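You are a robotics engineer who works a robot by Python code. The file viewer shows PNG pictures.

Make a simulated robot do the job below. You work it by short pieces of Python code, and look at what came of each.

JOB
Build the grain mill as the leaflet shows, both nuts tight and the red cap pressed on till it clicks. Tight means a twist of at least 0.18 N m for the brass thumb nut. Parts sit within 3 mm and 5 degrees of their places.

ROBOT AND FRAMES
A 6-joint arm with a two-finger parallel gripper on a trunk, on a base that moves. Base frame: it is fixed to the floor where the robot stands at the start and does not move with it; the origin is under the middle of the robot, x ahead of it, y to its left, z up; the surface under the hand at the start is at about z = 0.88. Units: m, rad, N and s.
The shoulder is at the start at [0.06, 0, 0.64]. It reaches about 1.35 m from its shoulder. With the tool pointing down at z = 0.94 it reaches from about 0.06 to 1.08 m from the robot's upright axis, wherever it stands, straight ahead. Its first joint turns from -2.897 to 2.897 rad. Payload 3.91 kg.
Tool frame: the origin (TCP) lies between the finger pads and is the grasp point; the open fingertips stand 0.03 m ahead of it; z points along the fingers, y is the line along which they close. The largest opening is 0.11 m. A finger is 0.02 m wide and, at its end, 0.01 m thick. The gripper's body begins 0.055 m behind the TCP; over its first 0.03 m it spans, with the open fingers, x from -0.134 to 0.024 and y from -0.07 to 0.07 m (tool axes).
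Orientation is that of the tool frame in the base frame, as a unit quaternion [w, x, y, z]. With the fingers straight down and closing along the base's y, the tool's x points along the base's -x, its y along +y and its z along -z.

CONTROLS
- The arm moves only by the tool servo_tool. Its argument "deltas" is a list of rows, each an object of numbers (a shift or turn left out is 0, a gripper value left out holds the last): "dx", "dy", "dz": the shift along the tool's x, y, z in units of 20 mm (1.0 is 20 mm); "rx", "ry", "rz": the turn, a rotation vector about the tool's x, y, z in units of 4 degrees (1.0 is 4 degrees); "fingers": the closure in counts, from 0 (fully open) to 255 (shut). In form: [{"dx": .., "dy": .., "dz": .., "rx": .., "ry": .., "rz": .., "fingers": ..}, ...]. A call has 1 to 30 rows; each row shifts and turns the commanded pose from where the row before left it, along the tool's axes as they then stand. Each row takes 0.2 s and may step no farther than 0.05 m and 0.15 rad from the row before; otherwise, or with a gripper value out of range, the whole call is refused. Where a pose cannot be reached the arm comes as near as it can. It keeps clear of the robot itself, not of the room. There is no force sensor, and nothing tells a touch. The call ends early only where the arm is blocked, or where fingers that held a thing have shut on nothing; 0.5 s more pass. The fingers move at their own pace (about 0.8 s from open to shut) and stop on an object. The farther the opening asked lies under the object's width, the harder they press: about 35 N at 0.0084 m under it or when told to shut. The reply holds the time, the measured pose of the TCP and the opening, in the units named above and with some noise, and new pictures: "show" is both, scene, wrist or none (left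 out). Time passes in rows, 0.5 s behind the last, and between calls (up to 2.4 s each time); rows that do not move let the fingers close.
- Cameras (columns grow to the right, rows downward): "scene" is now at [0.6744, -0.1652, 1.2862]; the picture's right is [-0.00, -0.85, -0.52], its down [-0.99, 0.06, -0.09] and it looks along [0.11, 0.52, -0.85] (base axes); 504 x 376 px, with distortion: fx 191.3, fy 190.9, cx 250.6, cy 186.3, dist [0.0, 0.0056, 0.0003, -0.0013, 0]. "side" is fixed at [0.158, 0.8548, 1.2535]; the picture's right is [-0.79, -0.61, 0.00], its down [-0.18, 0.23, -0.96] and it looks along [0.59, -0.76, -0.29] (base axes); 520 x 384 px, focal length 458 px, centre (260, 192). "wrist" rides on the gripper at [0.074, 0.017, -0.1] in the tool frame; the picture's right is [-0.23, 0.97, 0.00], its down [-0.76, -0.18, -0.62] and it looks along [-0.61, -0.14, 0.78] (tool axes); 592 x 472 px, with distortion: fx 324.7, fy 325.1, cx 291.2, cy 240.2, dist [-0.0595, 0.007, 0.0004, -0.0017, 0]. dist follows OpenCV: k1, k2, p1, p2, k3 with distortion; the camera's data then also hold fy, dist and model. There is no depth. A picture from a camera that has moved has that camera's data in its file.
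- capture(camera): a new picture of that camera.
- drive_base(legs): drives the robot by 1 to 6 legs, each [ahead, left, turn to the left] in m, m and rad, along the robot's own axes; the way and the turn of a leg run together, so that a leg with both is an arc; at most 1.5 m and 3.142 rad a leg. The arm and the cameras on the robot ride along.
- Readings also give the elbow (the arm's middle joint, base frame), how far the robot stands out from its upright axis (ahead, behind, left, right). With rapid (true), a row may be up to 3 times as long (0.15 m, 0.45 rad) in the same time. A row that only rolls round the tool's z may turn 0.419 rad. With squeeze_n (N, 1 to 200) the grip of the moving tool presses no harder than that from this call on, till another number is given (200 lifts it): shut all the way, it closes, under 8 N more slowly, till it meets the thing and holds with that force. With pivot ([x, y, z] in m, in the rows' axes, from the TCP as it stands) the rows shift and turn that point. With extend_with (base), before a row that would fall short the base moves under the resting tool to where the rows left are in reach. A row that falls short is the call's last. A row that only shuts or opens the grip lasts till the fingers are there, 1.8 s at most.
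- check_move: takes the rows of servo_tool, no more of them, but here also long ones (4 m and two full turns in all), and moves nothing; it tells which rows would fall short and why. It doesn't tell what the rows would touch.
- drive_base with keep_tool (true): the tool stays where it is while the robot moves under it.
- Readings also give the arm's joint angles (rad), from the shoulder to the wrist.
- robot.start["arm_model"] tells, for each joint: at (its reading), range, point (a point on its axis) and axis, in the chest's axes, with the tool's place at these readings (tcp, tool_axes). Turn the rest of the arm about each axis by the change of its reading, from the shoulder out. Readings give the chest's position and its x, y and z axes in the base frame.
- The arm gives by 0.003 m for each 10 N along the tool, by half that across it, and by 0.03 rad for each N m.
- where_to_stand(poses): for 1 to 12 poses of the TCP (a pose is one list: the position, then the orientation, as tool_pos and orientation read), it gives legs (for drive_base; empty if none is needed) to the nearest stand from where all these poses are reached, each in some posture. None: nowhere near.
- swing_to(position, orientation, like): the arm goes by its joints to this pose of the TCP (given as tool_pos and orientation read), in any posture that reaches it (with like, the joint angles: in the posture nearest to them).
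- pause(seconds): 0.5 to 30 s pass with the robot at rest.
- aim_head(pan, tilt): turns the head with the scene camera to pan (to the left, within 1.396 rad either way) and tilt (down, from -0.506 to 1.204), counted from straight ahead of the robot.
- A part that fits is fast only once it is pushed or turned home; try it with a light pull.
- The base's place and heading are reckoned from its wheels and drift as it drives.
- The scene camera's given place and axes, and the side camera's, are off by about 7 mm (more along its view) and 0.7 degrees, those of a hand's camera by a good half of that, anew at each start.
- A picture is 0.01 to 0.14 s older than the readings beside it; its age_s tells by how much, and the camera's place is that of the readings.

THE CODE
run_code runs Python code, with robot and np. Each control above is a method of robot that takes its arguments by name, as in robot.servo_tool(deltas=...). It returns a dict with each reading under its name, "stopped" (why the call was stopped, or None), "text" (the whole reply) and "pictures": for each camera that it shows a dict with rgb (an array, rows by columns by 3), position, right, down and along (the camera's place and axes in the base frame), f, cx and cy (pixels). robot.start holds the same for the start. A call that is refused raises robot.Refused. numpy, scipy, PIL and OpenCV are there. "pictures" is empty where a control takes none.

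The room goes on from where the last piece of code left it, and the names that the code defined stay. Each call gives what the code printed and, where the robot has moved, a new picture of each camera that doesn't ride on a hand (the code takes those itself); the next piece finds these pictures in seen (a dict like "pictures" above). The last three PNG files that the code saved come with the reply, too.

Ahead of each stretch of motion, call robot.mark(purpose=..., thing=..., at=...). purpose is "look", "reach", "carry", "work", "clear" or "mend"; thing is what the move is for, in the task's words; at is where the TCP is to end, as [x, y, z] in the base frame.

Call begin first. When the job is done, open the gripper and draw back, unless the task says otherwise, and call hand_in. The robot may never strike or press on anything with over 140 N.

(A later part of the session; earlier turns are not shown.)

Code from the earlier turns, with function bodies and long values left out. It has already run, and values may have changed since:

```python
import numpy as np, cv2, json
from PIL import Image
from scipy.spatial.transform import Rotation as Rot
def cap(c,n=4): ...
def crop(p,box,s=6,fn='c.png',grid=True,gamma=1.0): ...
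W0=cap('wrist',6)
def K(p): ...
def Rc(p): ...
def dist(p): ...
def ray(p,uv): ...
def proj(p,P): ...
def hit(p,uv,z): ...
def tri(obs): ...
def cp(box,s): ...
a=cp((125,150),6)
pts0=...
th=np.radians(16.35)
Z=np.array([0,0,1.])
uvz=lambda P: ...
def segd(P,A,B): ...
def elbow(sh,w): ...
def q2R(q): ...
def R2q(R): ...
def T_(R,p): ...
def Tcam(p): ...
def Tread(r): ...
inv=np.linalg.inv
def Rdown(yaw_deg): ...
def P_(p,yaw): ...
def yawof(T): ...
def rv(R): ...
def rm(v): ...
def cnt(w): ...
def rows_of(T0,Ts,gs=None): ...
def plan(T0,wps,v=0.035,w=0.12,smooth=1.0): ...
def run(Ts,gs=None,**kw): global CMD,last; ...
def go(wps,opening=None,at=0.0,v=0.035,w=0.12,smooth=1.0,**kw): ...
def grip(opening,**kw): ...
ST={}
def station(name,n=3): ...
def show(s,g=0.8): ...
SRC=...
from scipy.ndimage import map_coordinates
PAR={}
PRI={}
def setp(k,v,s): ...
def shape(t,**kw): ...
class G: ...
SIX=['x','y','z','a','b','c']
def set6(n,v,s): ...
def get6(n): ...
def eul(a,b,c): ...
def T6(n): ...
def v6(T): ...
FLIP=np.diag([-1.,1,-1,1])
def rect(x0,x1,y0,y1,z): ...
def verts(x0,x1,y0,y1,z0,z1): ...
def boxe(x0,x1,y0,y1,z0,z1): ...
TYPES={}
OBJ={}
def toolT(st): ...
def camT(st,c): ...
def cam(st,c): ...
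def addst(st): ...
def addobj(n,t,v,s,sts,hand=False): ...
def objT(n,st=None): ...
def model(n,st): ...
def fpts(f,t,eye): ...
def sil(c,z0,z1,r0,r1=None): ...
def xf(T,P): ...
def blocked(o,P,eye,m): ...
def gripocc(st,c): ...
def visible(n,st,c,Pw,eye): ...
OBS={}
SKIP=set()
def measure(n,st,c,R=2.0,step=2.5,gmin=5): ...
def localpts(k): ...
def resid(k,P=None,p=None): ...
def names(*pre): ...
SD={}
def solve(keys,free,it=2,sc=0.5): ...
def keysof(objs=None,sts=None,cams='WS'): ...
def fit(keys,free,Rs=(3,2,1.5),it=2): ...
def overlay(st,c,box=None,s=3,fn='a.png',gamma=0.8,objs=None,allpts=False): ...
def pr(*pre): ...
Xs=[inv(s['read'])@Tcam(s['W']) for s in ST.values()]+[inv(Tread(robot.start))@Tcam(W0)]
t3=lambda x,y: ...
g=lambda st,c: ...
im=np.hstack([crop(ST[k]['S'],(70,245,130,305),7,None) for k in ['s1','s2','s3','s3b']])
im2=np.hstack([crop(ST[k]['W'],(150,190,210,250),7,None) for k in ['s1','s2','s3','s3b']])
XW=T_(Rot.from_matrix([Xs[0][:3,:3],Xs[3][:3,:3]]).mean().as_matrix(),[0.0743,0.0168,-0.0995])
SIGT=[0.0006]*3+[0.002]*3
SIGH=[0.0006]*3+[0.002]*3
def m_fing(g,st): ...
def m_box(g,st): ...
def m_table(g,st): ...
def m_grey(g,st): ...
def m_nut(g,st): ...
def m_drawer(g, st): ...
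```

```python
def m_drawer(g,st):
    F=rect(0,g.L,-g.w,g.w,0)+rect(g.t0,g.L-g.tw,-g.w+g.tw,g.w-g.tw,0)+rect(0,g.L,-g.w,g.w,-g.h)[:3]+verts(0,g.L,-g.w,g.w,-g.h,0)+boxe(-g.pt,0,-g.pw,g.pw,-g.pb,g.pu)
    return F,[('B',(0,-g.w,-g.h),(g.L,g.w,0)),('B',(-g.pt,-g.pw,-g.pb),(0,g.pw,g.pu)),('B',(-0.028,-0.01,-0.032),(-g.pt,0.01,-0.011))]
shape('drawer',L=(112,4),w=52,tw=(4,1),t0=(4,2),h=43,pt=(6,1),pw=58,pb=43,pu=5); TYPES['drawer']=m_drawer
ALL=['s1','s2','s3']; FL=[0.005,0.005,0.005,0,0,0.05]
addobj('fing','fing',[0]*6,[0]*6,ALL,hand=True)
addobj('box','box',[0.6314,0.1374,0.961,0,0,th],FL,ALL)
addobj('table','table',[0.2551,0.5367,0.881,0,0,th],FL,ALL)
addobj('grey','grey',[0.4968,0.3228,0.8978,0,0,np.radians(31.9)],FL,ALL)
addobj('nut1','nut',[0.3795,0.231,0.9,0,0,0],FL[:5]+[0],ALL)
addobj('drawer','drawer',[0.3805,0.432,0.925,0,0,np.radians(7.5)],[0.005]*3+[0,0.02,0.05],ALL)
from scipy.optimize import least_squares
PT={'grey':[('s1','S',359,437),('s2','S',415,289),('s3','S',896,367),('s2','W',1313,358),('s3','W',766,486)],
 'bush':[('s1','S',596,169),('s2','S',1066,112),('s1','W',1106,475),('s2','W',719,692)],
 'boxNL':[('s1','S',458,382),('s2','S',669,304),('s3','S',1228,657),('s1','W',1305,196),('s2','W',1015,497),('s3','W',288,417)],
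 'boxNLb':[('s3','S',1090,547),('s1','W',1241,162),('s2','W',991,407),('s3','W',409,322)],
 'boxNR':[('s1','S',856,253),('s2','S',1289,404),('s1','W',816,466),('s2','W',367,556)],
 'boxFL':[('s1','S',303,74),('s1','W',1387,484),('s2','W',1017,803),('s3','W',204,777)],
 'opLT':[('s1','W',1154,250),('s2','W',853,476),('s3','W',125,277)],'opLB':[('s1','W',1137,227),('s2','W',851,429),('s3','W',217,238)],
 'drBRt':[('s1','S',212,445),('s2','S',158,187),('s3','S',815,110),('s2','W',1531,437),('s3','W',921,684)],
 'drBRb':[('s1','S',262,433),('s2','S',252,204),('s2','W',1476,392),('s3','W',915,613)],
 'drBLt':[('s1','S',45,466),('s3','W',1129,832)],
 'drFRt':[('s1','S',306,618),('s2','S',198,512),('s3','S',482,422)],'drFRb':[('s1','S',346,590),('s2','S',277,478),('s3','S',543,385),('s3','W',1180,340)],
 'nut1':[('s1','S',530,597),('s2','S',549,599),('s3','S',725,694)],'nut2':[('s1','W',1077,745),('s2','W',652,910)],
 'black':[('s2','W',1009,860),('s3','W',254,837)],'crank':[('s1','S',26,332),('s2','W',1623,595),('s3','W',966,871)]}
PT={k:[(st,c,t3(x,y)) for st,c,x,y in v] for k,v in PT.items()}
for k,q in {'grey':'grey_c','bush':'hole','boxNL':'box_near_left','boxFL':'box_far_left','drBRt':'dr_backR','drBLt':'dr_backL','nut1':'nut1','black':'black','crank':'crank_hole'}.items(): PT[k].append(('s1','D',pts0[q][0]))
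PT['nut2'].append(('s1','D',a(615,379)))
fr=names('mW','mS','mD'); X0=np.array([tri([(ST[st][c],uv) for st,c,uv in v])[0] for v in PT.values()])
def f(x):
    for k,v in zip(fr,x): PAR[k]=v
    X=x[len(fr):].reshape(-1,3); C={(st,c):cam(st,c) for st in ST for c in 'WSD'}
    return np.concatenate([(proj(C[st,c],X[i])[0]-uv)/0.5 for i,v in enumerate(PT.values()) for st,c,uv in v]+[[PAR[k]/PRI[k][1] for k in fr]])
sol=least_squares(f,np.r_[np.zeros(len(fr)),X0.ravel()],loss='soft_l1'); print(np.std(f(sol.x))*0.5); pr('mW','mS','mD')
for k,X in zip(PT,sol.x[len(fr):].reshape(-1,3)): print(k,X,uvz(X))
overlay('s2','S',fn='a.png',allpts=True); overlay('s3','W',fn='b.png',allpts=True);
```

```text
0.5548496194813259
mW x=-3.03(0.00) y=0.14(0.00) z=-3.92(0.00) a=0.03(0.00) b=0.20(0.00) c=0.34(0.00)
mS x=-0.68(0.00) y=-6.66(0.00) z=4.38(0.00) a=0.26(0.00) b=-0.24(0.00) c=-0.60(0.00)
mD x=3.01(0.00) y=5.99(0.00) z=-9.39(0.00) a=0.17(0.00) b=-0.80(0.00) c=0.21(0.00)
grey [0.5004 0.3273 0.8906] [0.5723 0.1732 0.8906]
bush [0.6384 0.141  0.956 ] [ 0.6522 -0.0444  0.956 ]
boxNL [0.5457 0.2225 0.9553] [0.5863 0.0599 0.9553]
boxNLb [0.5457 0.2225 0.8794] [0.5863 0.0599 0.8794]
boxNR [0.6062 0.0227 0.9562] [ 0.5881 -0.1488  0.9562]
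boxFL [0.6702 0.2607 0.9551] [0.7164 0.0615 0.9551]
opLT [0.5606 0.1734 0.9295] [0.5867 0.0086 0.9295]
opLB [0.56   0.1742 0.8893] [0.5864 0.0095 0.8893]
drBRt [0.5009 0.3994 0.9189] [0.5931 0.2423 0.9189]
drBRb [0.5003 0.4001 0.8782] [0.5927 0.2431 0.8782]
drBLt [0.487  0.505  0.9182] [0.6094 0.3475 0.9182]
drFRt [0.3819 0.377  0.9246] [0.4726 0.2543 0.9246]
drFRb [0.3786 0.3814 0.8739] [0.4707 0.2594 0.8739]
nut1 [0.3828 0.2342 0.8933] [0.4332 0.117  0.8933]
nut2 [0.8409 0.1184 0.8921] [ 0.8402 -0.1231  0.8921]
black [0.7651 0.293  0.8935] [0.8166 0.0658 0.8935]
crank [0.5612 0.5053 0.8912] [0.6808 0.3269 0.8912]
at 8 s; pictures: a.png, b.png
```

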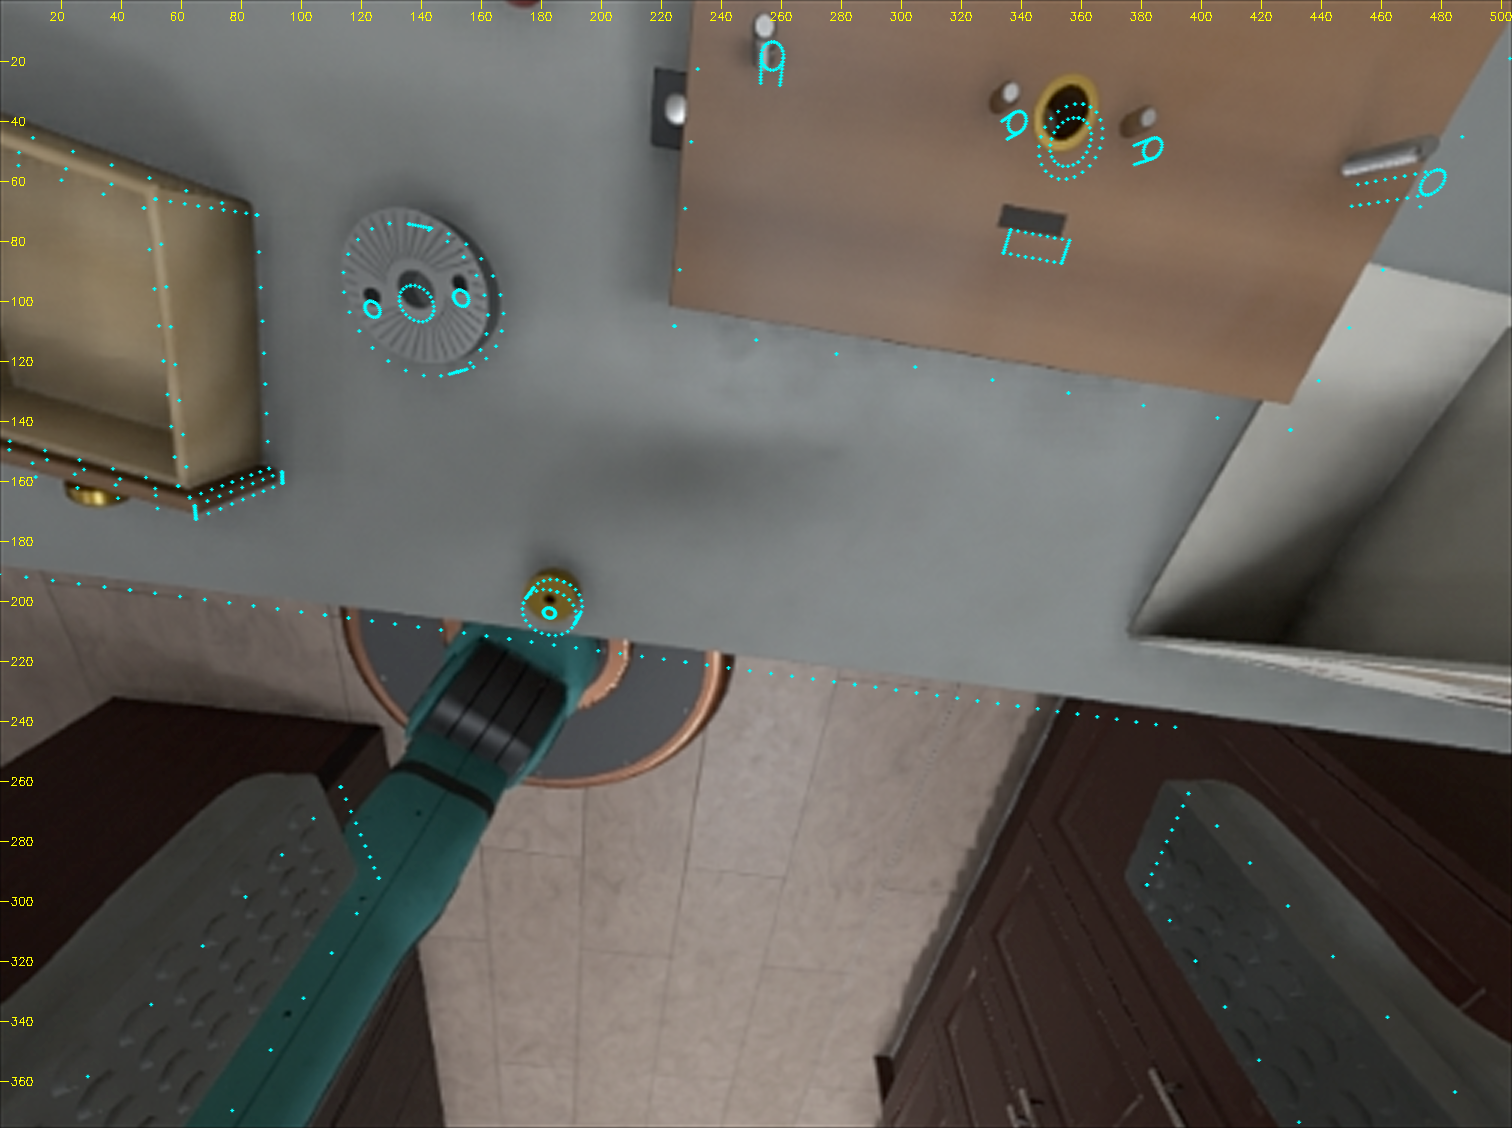

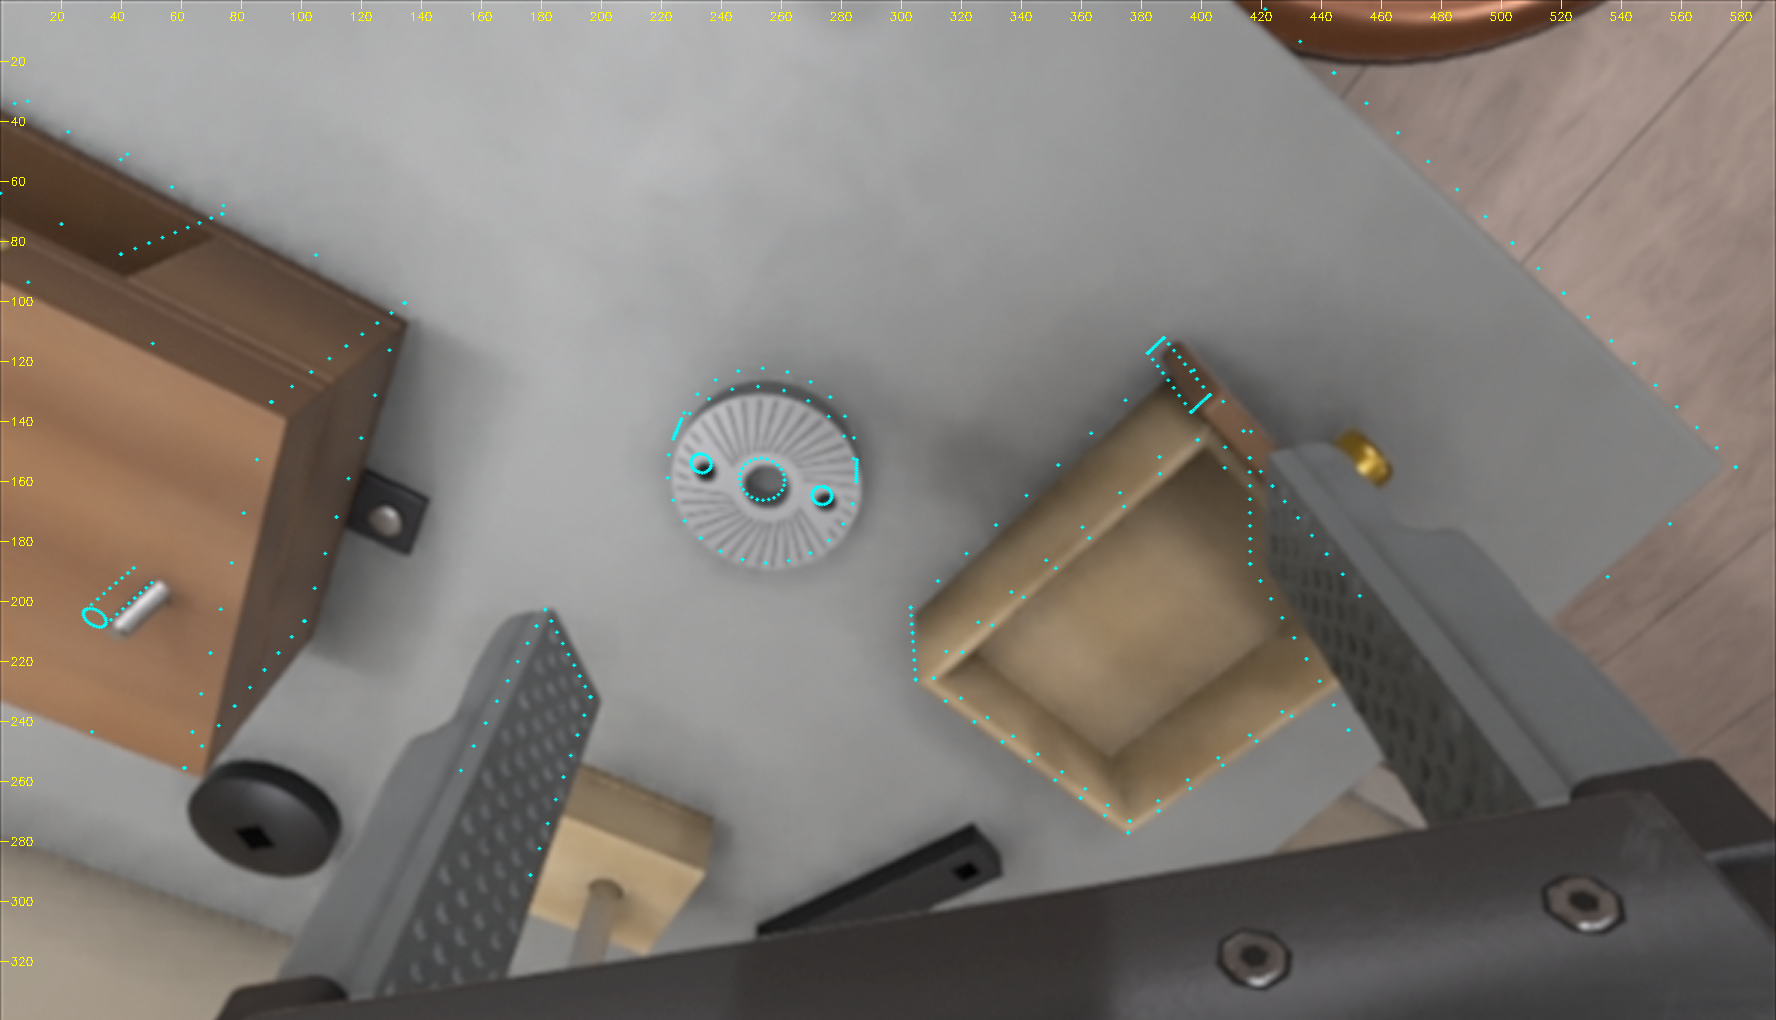

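```python
import time
FC=[('s2','W',(0.009,-0.05515,0.03),t3(553,609)),('s2','W',(-0.009,-0.05515,0.03),t3(601,699)),('s2','W',(0.009,0.05515,0.03),t3(1267,454)),('s2','W',(-0.009,0.05515,0.03),t3(1267,565)),
('s2','S',(0.009,0.05515,0.03),t3(356,872)),('s2','S',(-0.009,0.05515,0.03),t3(315,774)),('s2','S',(0.009,-0.05515,0.03),t3(1126,876)),('s2','S',(-0.009,-0.05515,0.03),t3(1165,780))]
fr=names('mW','mS','mD',*[q+st for q in('t_','h_') for st in ST])
def f(x):
    for k,v in zip(fr,x): PAR[k]=v
    X=x[len(fr):].reshape(-1,3); C={(st,c):cam(st,c) for st in ST for c in 'WSD'}
    return np.concatenate([(proj(C[st,c],X[i])[0]-uv)/0.5 for i,v in enumerate(PT.values()) for st,c,uv in v]+[(proj(C[st,c],xf(toolT(st),P))[0]-uv)/0.5 for st,c,P,uv in FC]+[[PAR[k]/PRI[k][1] for k in fr]])
sol=least_squares(f,np.r_[np.zeros(len(fr)),X0.ravel()],loss='soft_l1'); print(np.std(f(sol.x))*0.5); pr('mW','mS','mD')
Q=dict(zip(PT,sol.x[len(fr):].reshape(-1,3)))
for k,X in Q.items(): print(k,X,uvz(X))
def put(n,p,yaw=None):
    for k,v in zip('xyz',p): setp(n+'.'+k,v,PRI[n+'.'+k][1])
    if yaw is not None: setp(n+'.c',np.radians(yaw),PRI[n+'.c'][1])
put('box',Q['bush'],16.6); put('grey',Q['grey']); put('nut1',Q['nut1']); put('table',hit(cam('s3','W'),t3(1724,462),Q['boxNLb'][2]),16.6)
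d=Q['drBLt']-Q['drBRt']; yw=np.arctan2(d[1],d[0])-np.pi/2; put('drawer',(Q['drBLt']+Q['drBRt'])/2-0.114*np.array([np.cos(yw),np.sin(yw),0]),np.degrees(yw))
shape('drawer',L=(114,4),h=41,pb=43); shape('box',h=77,o0=-69,o1=-26)
t0=time.time()
keys=keysof()+keysof(['box','grey','nut1','drawer','table'],['s1'],'D')
fit(keys,list(PAR),Rs=(3,2.5,2,1.5)); print(time.time()-t0)
pr('mW','mS','mD',*[q+c for c in 'WSD' for q in('f','cx','cy','k')],*[q+st for q in('t_','h_') for st in ST],*OBJ,*[t+':' for t in TYPES])
overlay('s2','S',fn='a.png'); overlay('s3','W',fn='b.png'); overlay('s1','D',(200,170,440,384),7,fn='c.png');
```

```text
0.4297555305088722
mW x=-4.79(0.00) y=-0.46(0.00) z=-2.81(0.00) a=-0.12(0.00) b=0.05(0.00) c=0.52(0.00)
mS x=1.97(0.00) y=-4.66(0.00) z=4.47(0.00) a=0.54(0.00) b=-0.39(0.00) c=-0.41(0.00)
mD x=1.80(0.00) y=3.94(0.00) z=-4.87(0.00) a=0.13(0.00) b=-0.61(0.00) c=0.44(0.00)
grey [0.502  0.325  0.8916] [0.5732 0.1705 0.8916]
bush [0.6385 0.1385 0.9571] [ 0.6516 -0.0469  0.9571]
boxNL [0.5464 0.2203 0.956 ] [0.5863 0.0576 0.956 ]
boxNLb [0.5468 0.2205 0.8801] [0.5868 0.0577 0.8801]
boxNR [0.6058 0.021  0.9574] [ 0.5872 -0.1504  0.9574]
boxFL [0.6707 0.2579 0.956 ] [0.7161 0.0587 0.956 ]
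opLT [0.5611 0.1717 0.9304] [0.5868 0.0068 0.9304]
opLB [0.5609 0.1724 0.8899] [0.5868 0.0075 0.8899]
drBRt [0.5026 0.3971 0.9198] [0.5941 0.2396 0.9198]
drBRb [0.5023 0.3969 0.8801] [0.5937 0.2395 0.8801]
drBLt [0.4897 0.5017 0.9192] [0.6111 0.3435 0.9192]
drFRt [0.3831 0.3752 0.9249] [0.4732 0.2522 0.9249]
drFRb [0.3816 0.3788 0.8756] [0.4728 0.2561 0.8756]
nut1 [0.384  0.2325 0.8938] [0.4339 0.115  0.8938]
nut2 [0.8402 0.1156 0.8935] [ 0.8388 -0.1256  0.8935]
black [0.7653 0.2897 0.895 ] [0.8159 0.0625 0.895 ]
crank [0.5635 0.5018 0.8925] [0.682  0.3229 0.8925]
n 4784 med|r| 0.142
2.4346415996551514
mW x=-4.54(0.11) y=-0.29(0.26) z=-3.89(0.52) a=-0.00(0.08) b=-0.10(0.04) c=0.40(0.04)
mS x=1.41(0.49) y=-5.27(0.52) z=3.32(0.60) a=-0.00(0.09) b=-0.25(0.08) c=-0.41(0.09)
mD x=4.57(1.14) y=4.48(0.83) z=-2.88(2.30) a=0.20(0.08) b=-0.74(0.10) c=0.46(0.07)
fW fW=-0.42(1.44)
cxW cxW=-12.83(2.57)
cyW cyW=-9.65(3.99)
kW kW=-1.35(0.58)
fS fS=-0.84(1.37)
cxS cxS=-2.61(1.76)
cyS cyS=0.54(2.42)
kS kS=0.26(0.59)
fD fD=0.81(2.39)
cxD cxD=-9.17(4.59)
cyD cyD=-5.44(4.95)
kD kD=1.24(1.93)
t_s1 x=-0.33(0.39) y=0.55(0.40) z=0.08(0.41) a=-0.01(0.05) b=0.07(0.06) c=0.06(0.07)
t_s2 x=0.03(0.35) y=1.12(0.34) z=-0.63(0.35) a=0.01(0.04) b=0.06(0.06) c=0.13(0.06)
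t_s3 x=0.85(0.39) y=-0.35(0.38) z=0.54(0.38) a=-0.08(0.05) b=-0.07(0.06) c=0.03(0.06)
h_s1 x=-0.03(0.43) y=-0.53(0.42) z=-0.26(0.41) a=-0.01(0.07) b=0.06(0.07) c=0.03(0.07)
h_s2 x=0.13(0.37) y=-0.31(0.38) z=-0.02(0.36) a=-0.04(0.07) b=-0.00(0.07) c=-0.01(0.07)
h_s3 x=-0.10(0.44) y=0.80(0.42) z=0.30(0.39) a=0.05(0.07) b=-0.06(0.08) c=-0.03(0.07)
fing x=0.00(0.00) y=0.00(0.00) z=0.00(0.00) a=0.00(0.00) b=0.00(0.00) c=0.00(0.00)
box x=637.49(0.50) y=138.60(0.42) z=957.44(0.55) a=0.00(0.00) b=0.00(0.00) c=16.73(0.07)
table x=258.01(0.72) y=534.93(0.88) z=877.79(0.69) a=0.00(0.00) b=0.00(0.00) c=16.72(0.07)
grey x=500.71(0.41) y=324.47(0.44) z=893.04(0.63) a=0.00(0.00) b=0.00(0.00) c=32.51(0.28)
nut1 x=382.94(0.42) y=232.16(0.41) z=895.13(0.66) a=0.00(0.00) b=0.00(0.00) c=0.00(0.00)
drawer x=382.12(0.48) y=434.88(0.62) z=921.60(0.61) a=0.00(0.00) b=0.33(0.08) c=6.87(0.08)
fing: w=9.71(0.05) w2=9.68(0.05) tip=30.01(0.30) dh=0.45(0.13)
box: hu=64.68(0.14) hv=104.61(0.21) h=76.96(0.21) zb=0.36(0.11) rb=6.07(0.07) ri=6.04(0.08) s0=-28.75(0.12) s1=-23.02(0.12) sw=9.84(0.13) ow=53.86(0.16) o0=-75.60(0.48) o1=-25.47(0.21) pd=19.01(0.10) ph=8.06(0.20) pr=1.73(0.06) sd=85.07(0.19) sh=19.75(0.19) sr=2.00(0.06)
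table: 
grey: R=29.01(0.07) rc=7.12(0.07) d=18.91(0.10) rh=3.04(0.06) h=12.35(0.25)
nut: R=13.58(0.11) rc=2.76(0.17) h=9.85(0.41)
drawer: L=113.93(0.26) w=52.25(0.13) tw=3.75(0.06) t0=3.65(0.10) h=41.17(0.15) pt=8.22(0.12) pw=58.99(0.20) pb=40.65(0.39) pu=2.34(0.23)
at 8 s; pictures: a.png, b.png, c.png
```

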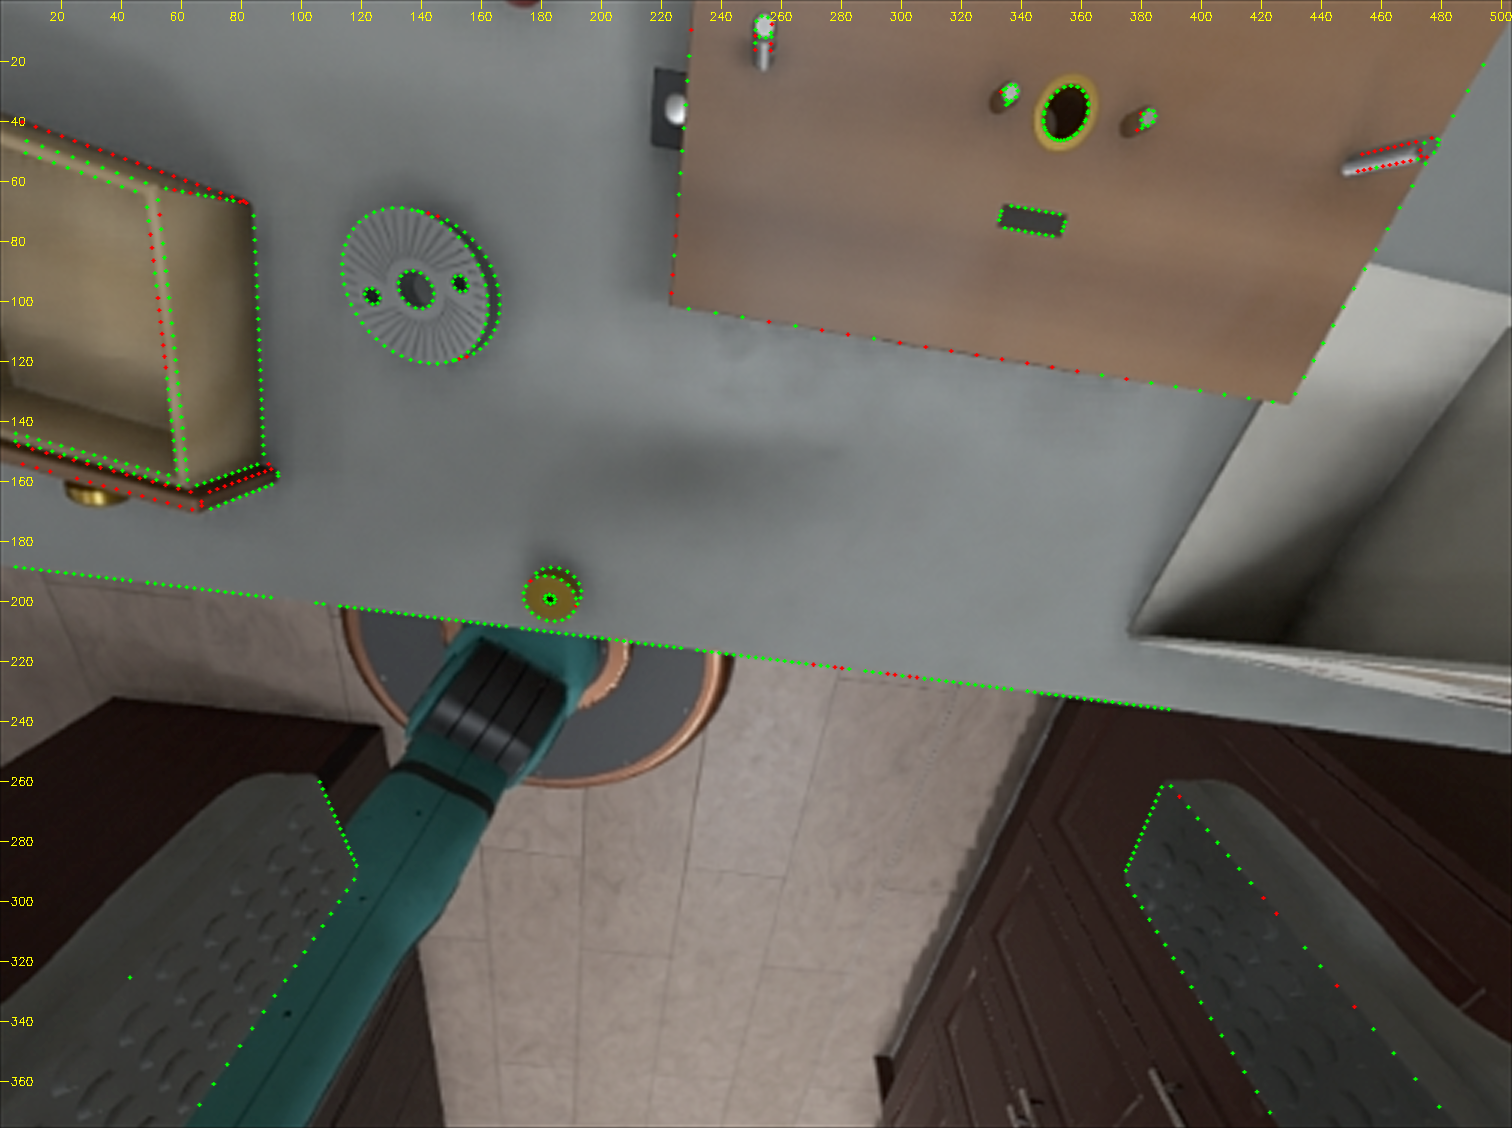

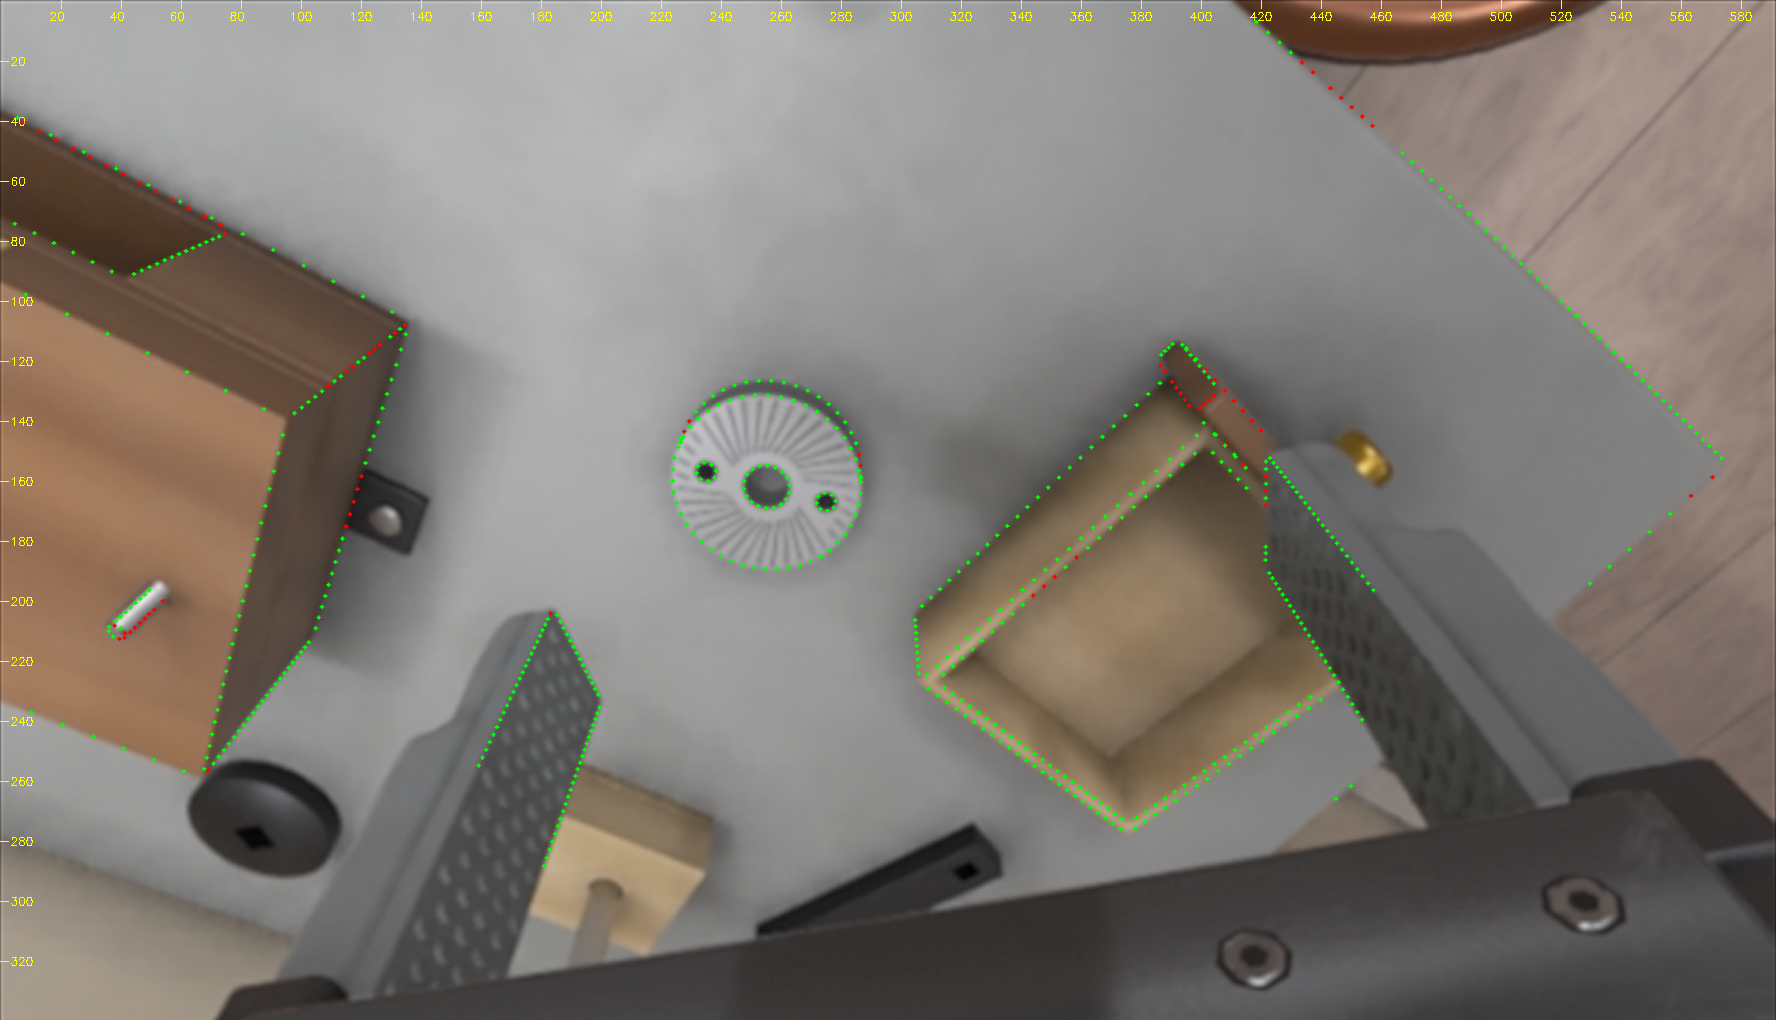

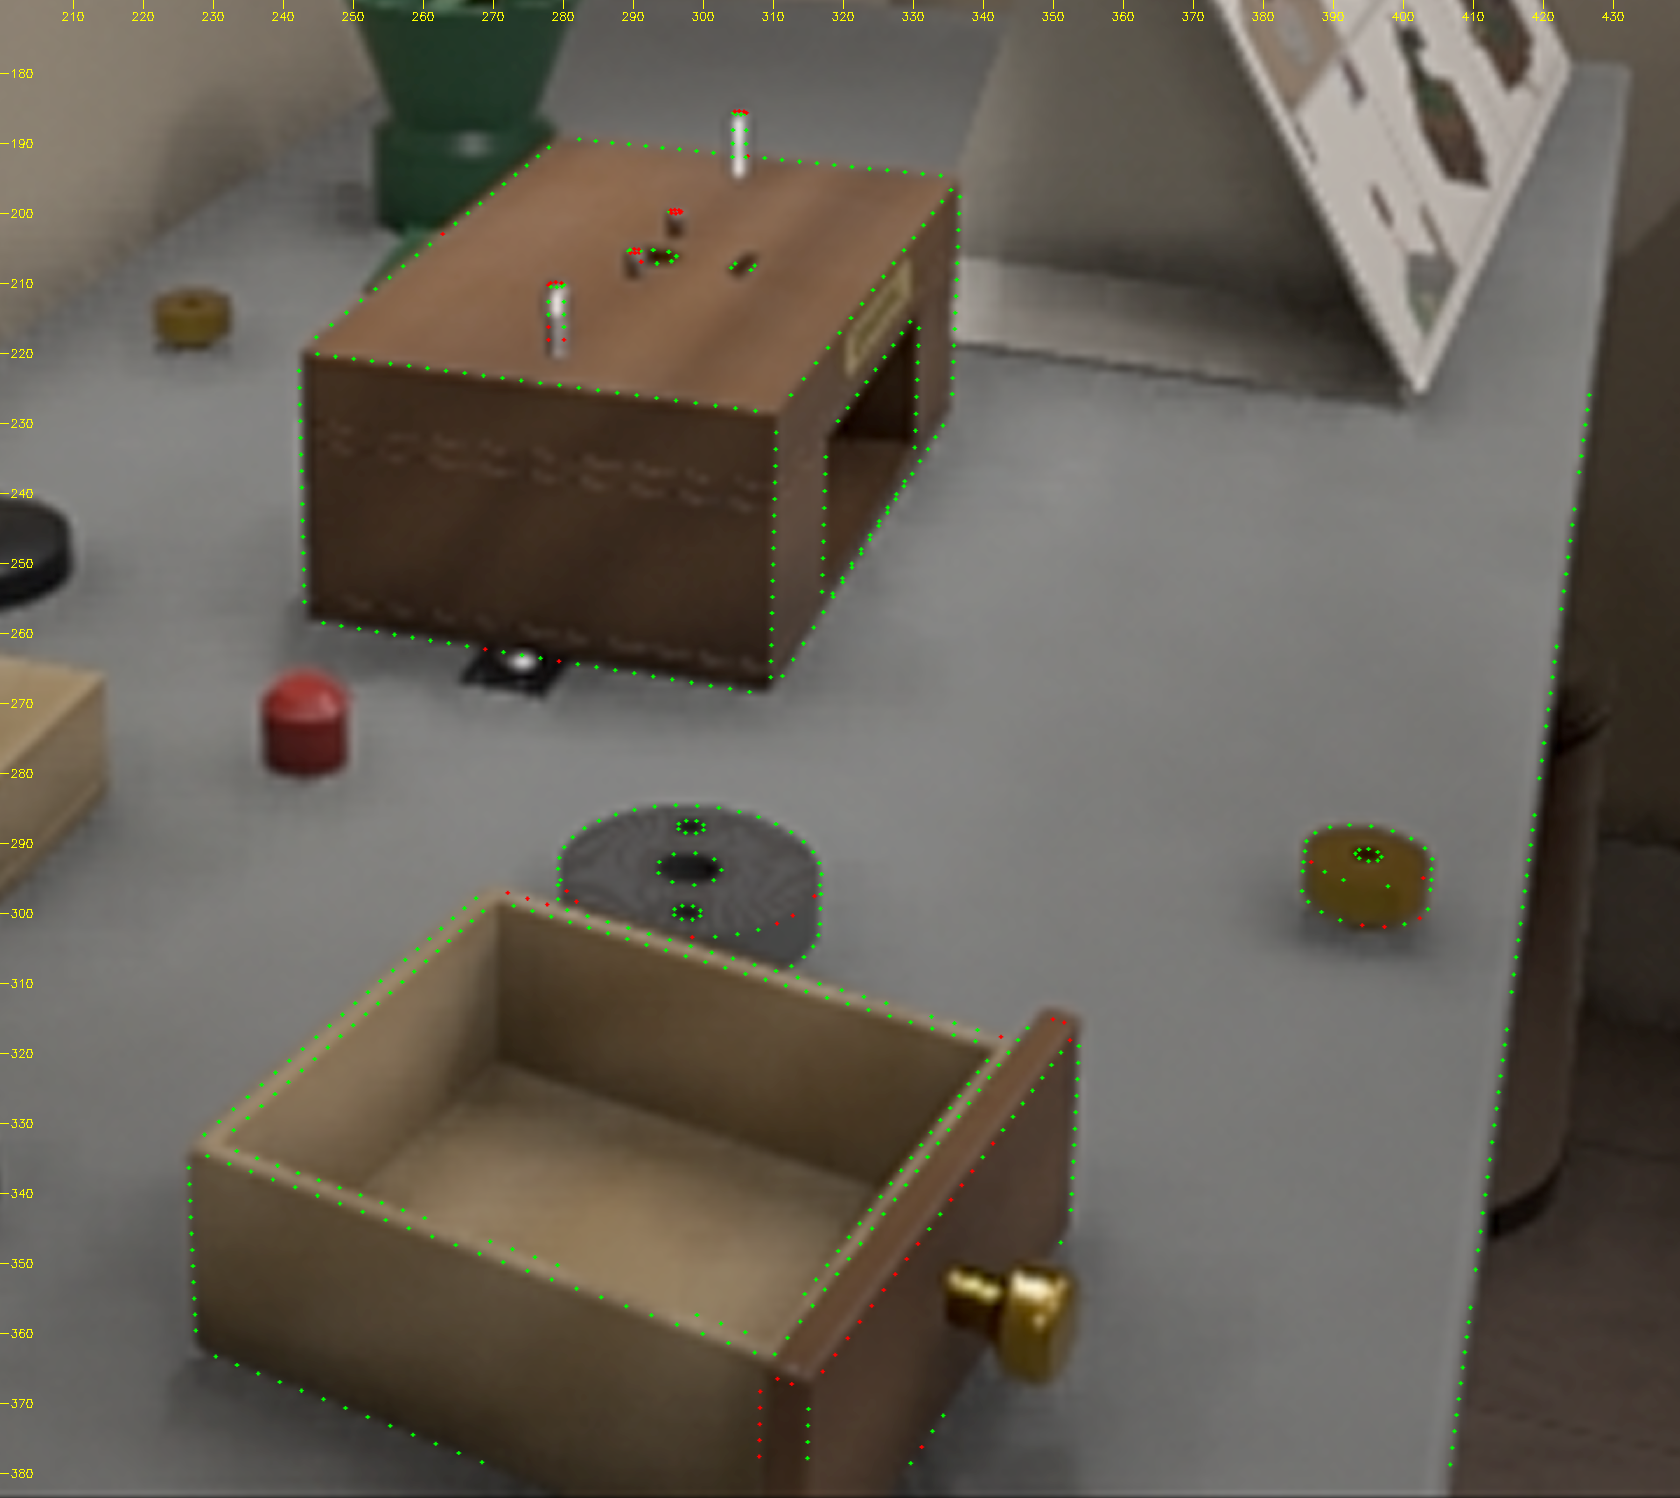

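```python
shape('box',rb=(8.1,0.3),o0=(-71,0.3)); shape('drawer',pt=(6.5,0.5),pu=(4.5,1),pb=(42,1))
fit(keys,list(PAR),Rs=(1.25,1.25)); pr('box','box:','drawer','drawer:')
def rectify(st,c,O,ex,ey,w,h,s=10,fn='a.png',gamma=0.7,tick=10):
    # plane picture: O at top left, ex right, ey down, sizes in mm
    p=cam(st,c); xs,ys=np.meshgrid(np.arange(int(w*s))/s/1000,np.arange(int(h*s))/s/1000)
    uv=proj(p,(O+xs[...,None]*ex+ys[...,None]*ey).reshape(-1,3)).reshape(*xs.shape,2).astype(np.float32)
    im=cv2.remap(p['rgb'],uv[...,0],uv[...,1],cv2.INTER_CUBIC); im=np.ascontiguousarray((255*(im/255.)**gamma).astype(np.uint8))
    for x in range(0,int(w),tick): cv2.line(im,(int(x*s),0),(int(x*s),8),(255,255,0),1); cv2.putText(im,str(x),(int(x*s)-8,20),0,0.38,(255,255,0),1)
    for y in range(0,int(h),tick): cv2.line(im,(0,int(y*s)),(8,int(y*s)),(255,255,0),1); cv2.putText(im,str(y),(10,int(y*s)+4),0,0.38,(255,255,0),1)
    if fn: Image.fromarray(im).save(fn)
    return im
B=T6('box'); U,V=B[:3,0].copy(),B[:3,1].copy()
ims=[rectify(st,c,xf(B,[-PAR['box:hu'],0.11,0]),-V,-Z,220,85,5,None,0.6) for st,c in [('s3','W'),('s2','W'),('s1','D')]]
Image.fromarray(np.vstack(ims)).save('c.png')
Dr=T6('drawer'); kn,e=tri([(cam('s1','D'),a(1342,1256)),(cam('s3','W'),t3(1368,456)),(cam('s1','S'),t3(260,632))]); print('knob',xf(inv(Dr),kn),e)
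gp=xf(Dr,[-0.0014,0.022,-0.018+0.03]); gy=np.degrees(PAR['drawer.c'])+90; print(gp,gy)
robot.mark(purpose='reach',thing='drawer',at=gp.tolist())
go([P_(gp+[0.005,-0.015,0.075],gy-3),P_(gp+[0,0,0.045],gy)],opening=0.028,at=0.2); s=station('s4')
def reg(st,objs):
    addst(st)
    for n in objs: OBJ[n]['sts'].add(st)
def terr(st):
    T=toolT(st); C=ST[st]['cmd']; print(st,'vision-cmd mm',np.round(1000*(T[:3,3]-C[:3,3]),2),'mrad',np.round(1000*rv(T[:3,:3]@C[:3,:3].T),1),'| read-cmd',np.round(1000*(ST[st]['read'][:3,3]-C[:3,3]),1))
LIVE=['fing','box','table','grey','nut1','drawer']; reg('s4',LIVE)
fit(keysof(sts=['s4']),names('t_s4','h_s4'),Rs=(5,3,2))
keys=keysof()+keysof(['box','grey','nut1','drawer','table'],['s1'],'D'); fit(keys,list(PAR),Rs=(1.5,1.25))
pr('mW','mS','box','drawer','drawer:','fing:'); [terr(k) for k in ST]
overlay('s4','S',fn='a.png'); overlay('s4','W',fn='b.png');
```

```text
n 4760 med|r| 0.135
box x=637.42(0.49) y=138.61(0.42) z=957.60(0.55) a=0.00(0.00) b=0.00(0.00) c=16.73(0.07)
box: hu=64.62(0.14) hv=104.54(0.20) h=76.81(0.20) zb=0.38(0.11) rb=8.47(0.07) ri=6.04(0.07) s0=-28.72(0.12) s1=-23.00(0.12) sw=9.83(0.13) ow=53.84(0.15) o0=-71.37(0.25) o1=-25.41(0.21) pd=19.00(0.10) ph=8.12(0.20) pr=1.72(0.06) sd=84.97(0.18) sh=19.87(0.18) sr=1.95(0.06)
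drawer x=382.11(0.48) y=434.57(0.60) z=921.69(0.60) a=0.00(0.00) b=0.20(0.08) c=6.86(0.08)
drawer: L=113.98(0.25) w=52.17(0.13) tw=3.76(0.06) t0=3.93(0.10) h=41.14(0.15) pt=8.01(0.11) pw=59.11(0.19) pb=40.34(0.37) pu=5.11(0.19)
knob [-0.0249  0.0007 -0.0172] [0.0008 0.0008 0.0001]
[0.3781 0.4562 0.9337] 96.85780233393842
t 10.2 pos [0.3799 0.4579 0.979 ] yaw -263.35 err mm [1.8 1.7 0.3] mrad [ 1.5 -1.3 -3.7] open 0.0286 stopped None
s4 W->S [0.0139 0.0659 0.1406] [ 0.0372 -1.5518  2.4673]
n 941 med|r| 0.576
n 5602 med|r| 0.159
mW x=-4.34(0.10) y=-0.31(0.25) z=-2.87(0.32) a=0.01(0.07) b=-0.17(0.04) c=0.41(0.03)
mS x=0.99(0.42) y=-5.21(0.44) z=3.68(0.51) a=0.03(0.07) b=-0.29(0.07) c=-0.40(0.08)
box x=637.23(0.39) y=138.77(0.37) z=957.31(0.47) a=0.00(0.00) b=0.00(0.00) c=16.68(0.06)
drawer x=381.79(0.33) y=435.05(0.35) z=921.38(0.48) a=0.00(0.00) b=0.19(0.06) c=6.94(0.06)
drawer: L=114.16(0.15) w=52.36(0.07) tw=3.88(0.04) t0=3.97(0.07) h=41.05(0.13) pt=8.15(0.06) pw=59.04(0.12) pb=40.40(0.33) pu=5.06(0.12)
fing: w=9.66(0.04) w2=9.62(0.04) tip=30.01(0.30) dh=0.26(0.04)
s1 vision-cmd mm [ 0.15  0.66 -0.64] mrad [ 0.4 -0.1 -1.2] | read-cmd [0. 0. 0.]
s2 vision-cmd mm [-0.43  1.61 -0.06] mrad [-0.9 -4.3 -0.1] | read-cmd [-0.7  2.4  0.4]
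s3 vision-cmd mm [-0.93  1.38  0.14] mrad [-0.8  4.8 -2.7] | read-cmd [-0.3  1.   0.7]
s4 vision-cmd mm [-0.03  1.38  0.81] mrad [-1.9 -2.8 -0.3] | read-cmd [1.8 1.7 0.3]
at 10 s; pictures: scene, side, c.png, a.png, b.png
```

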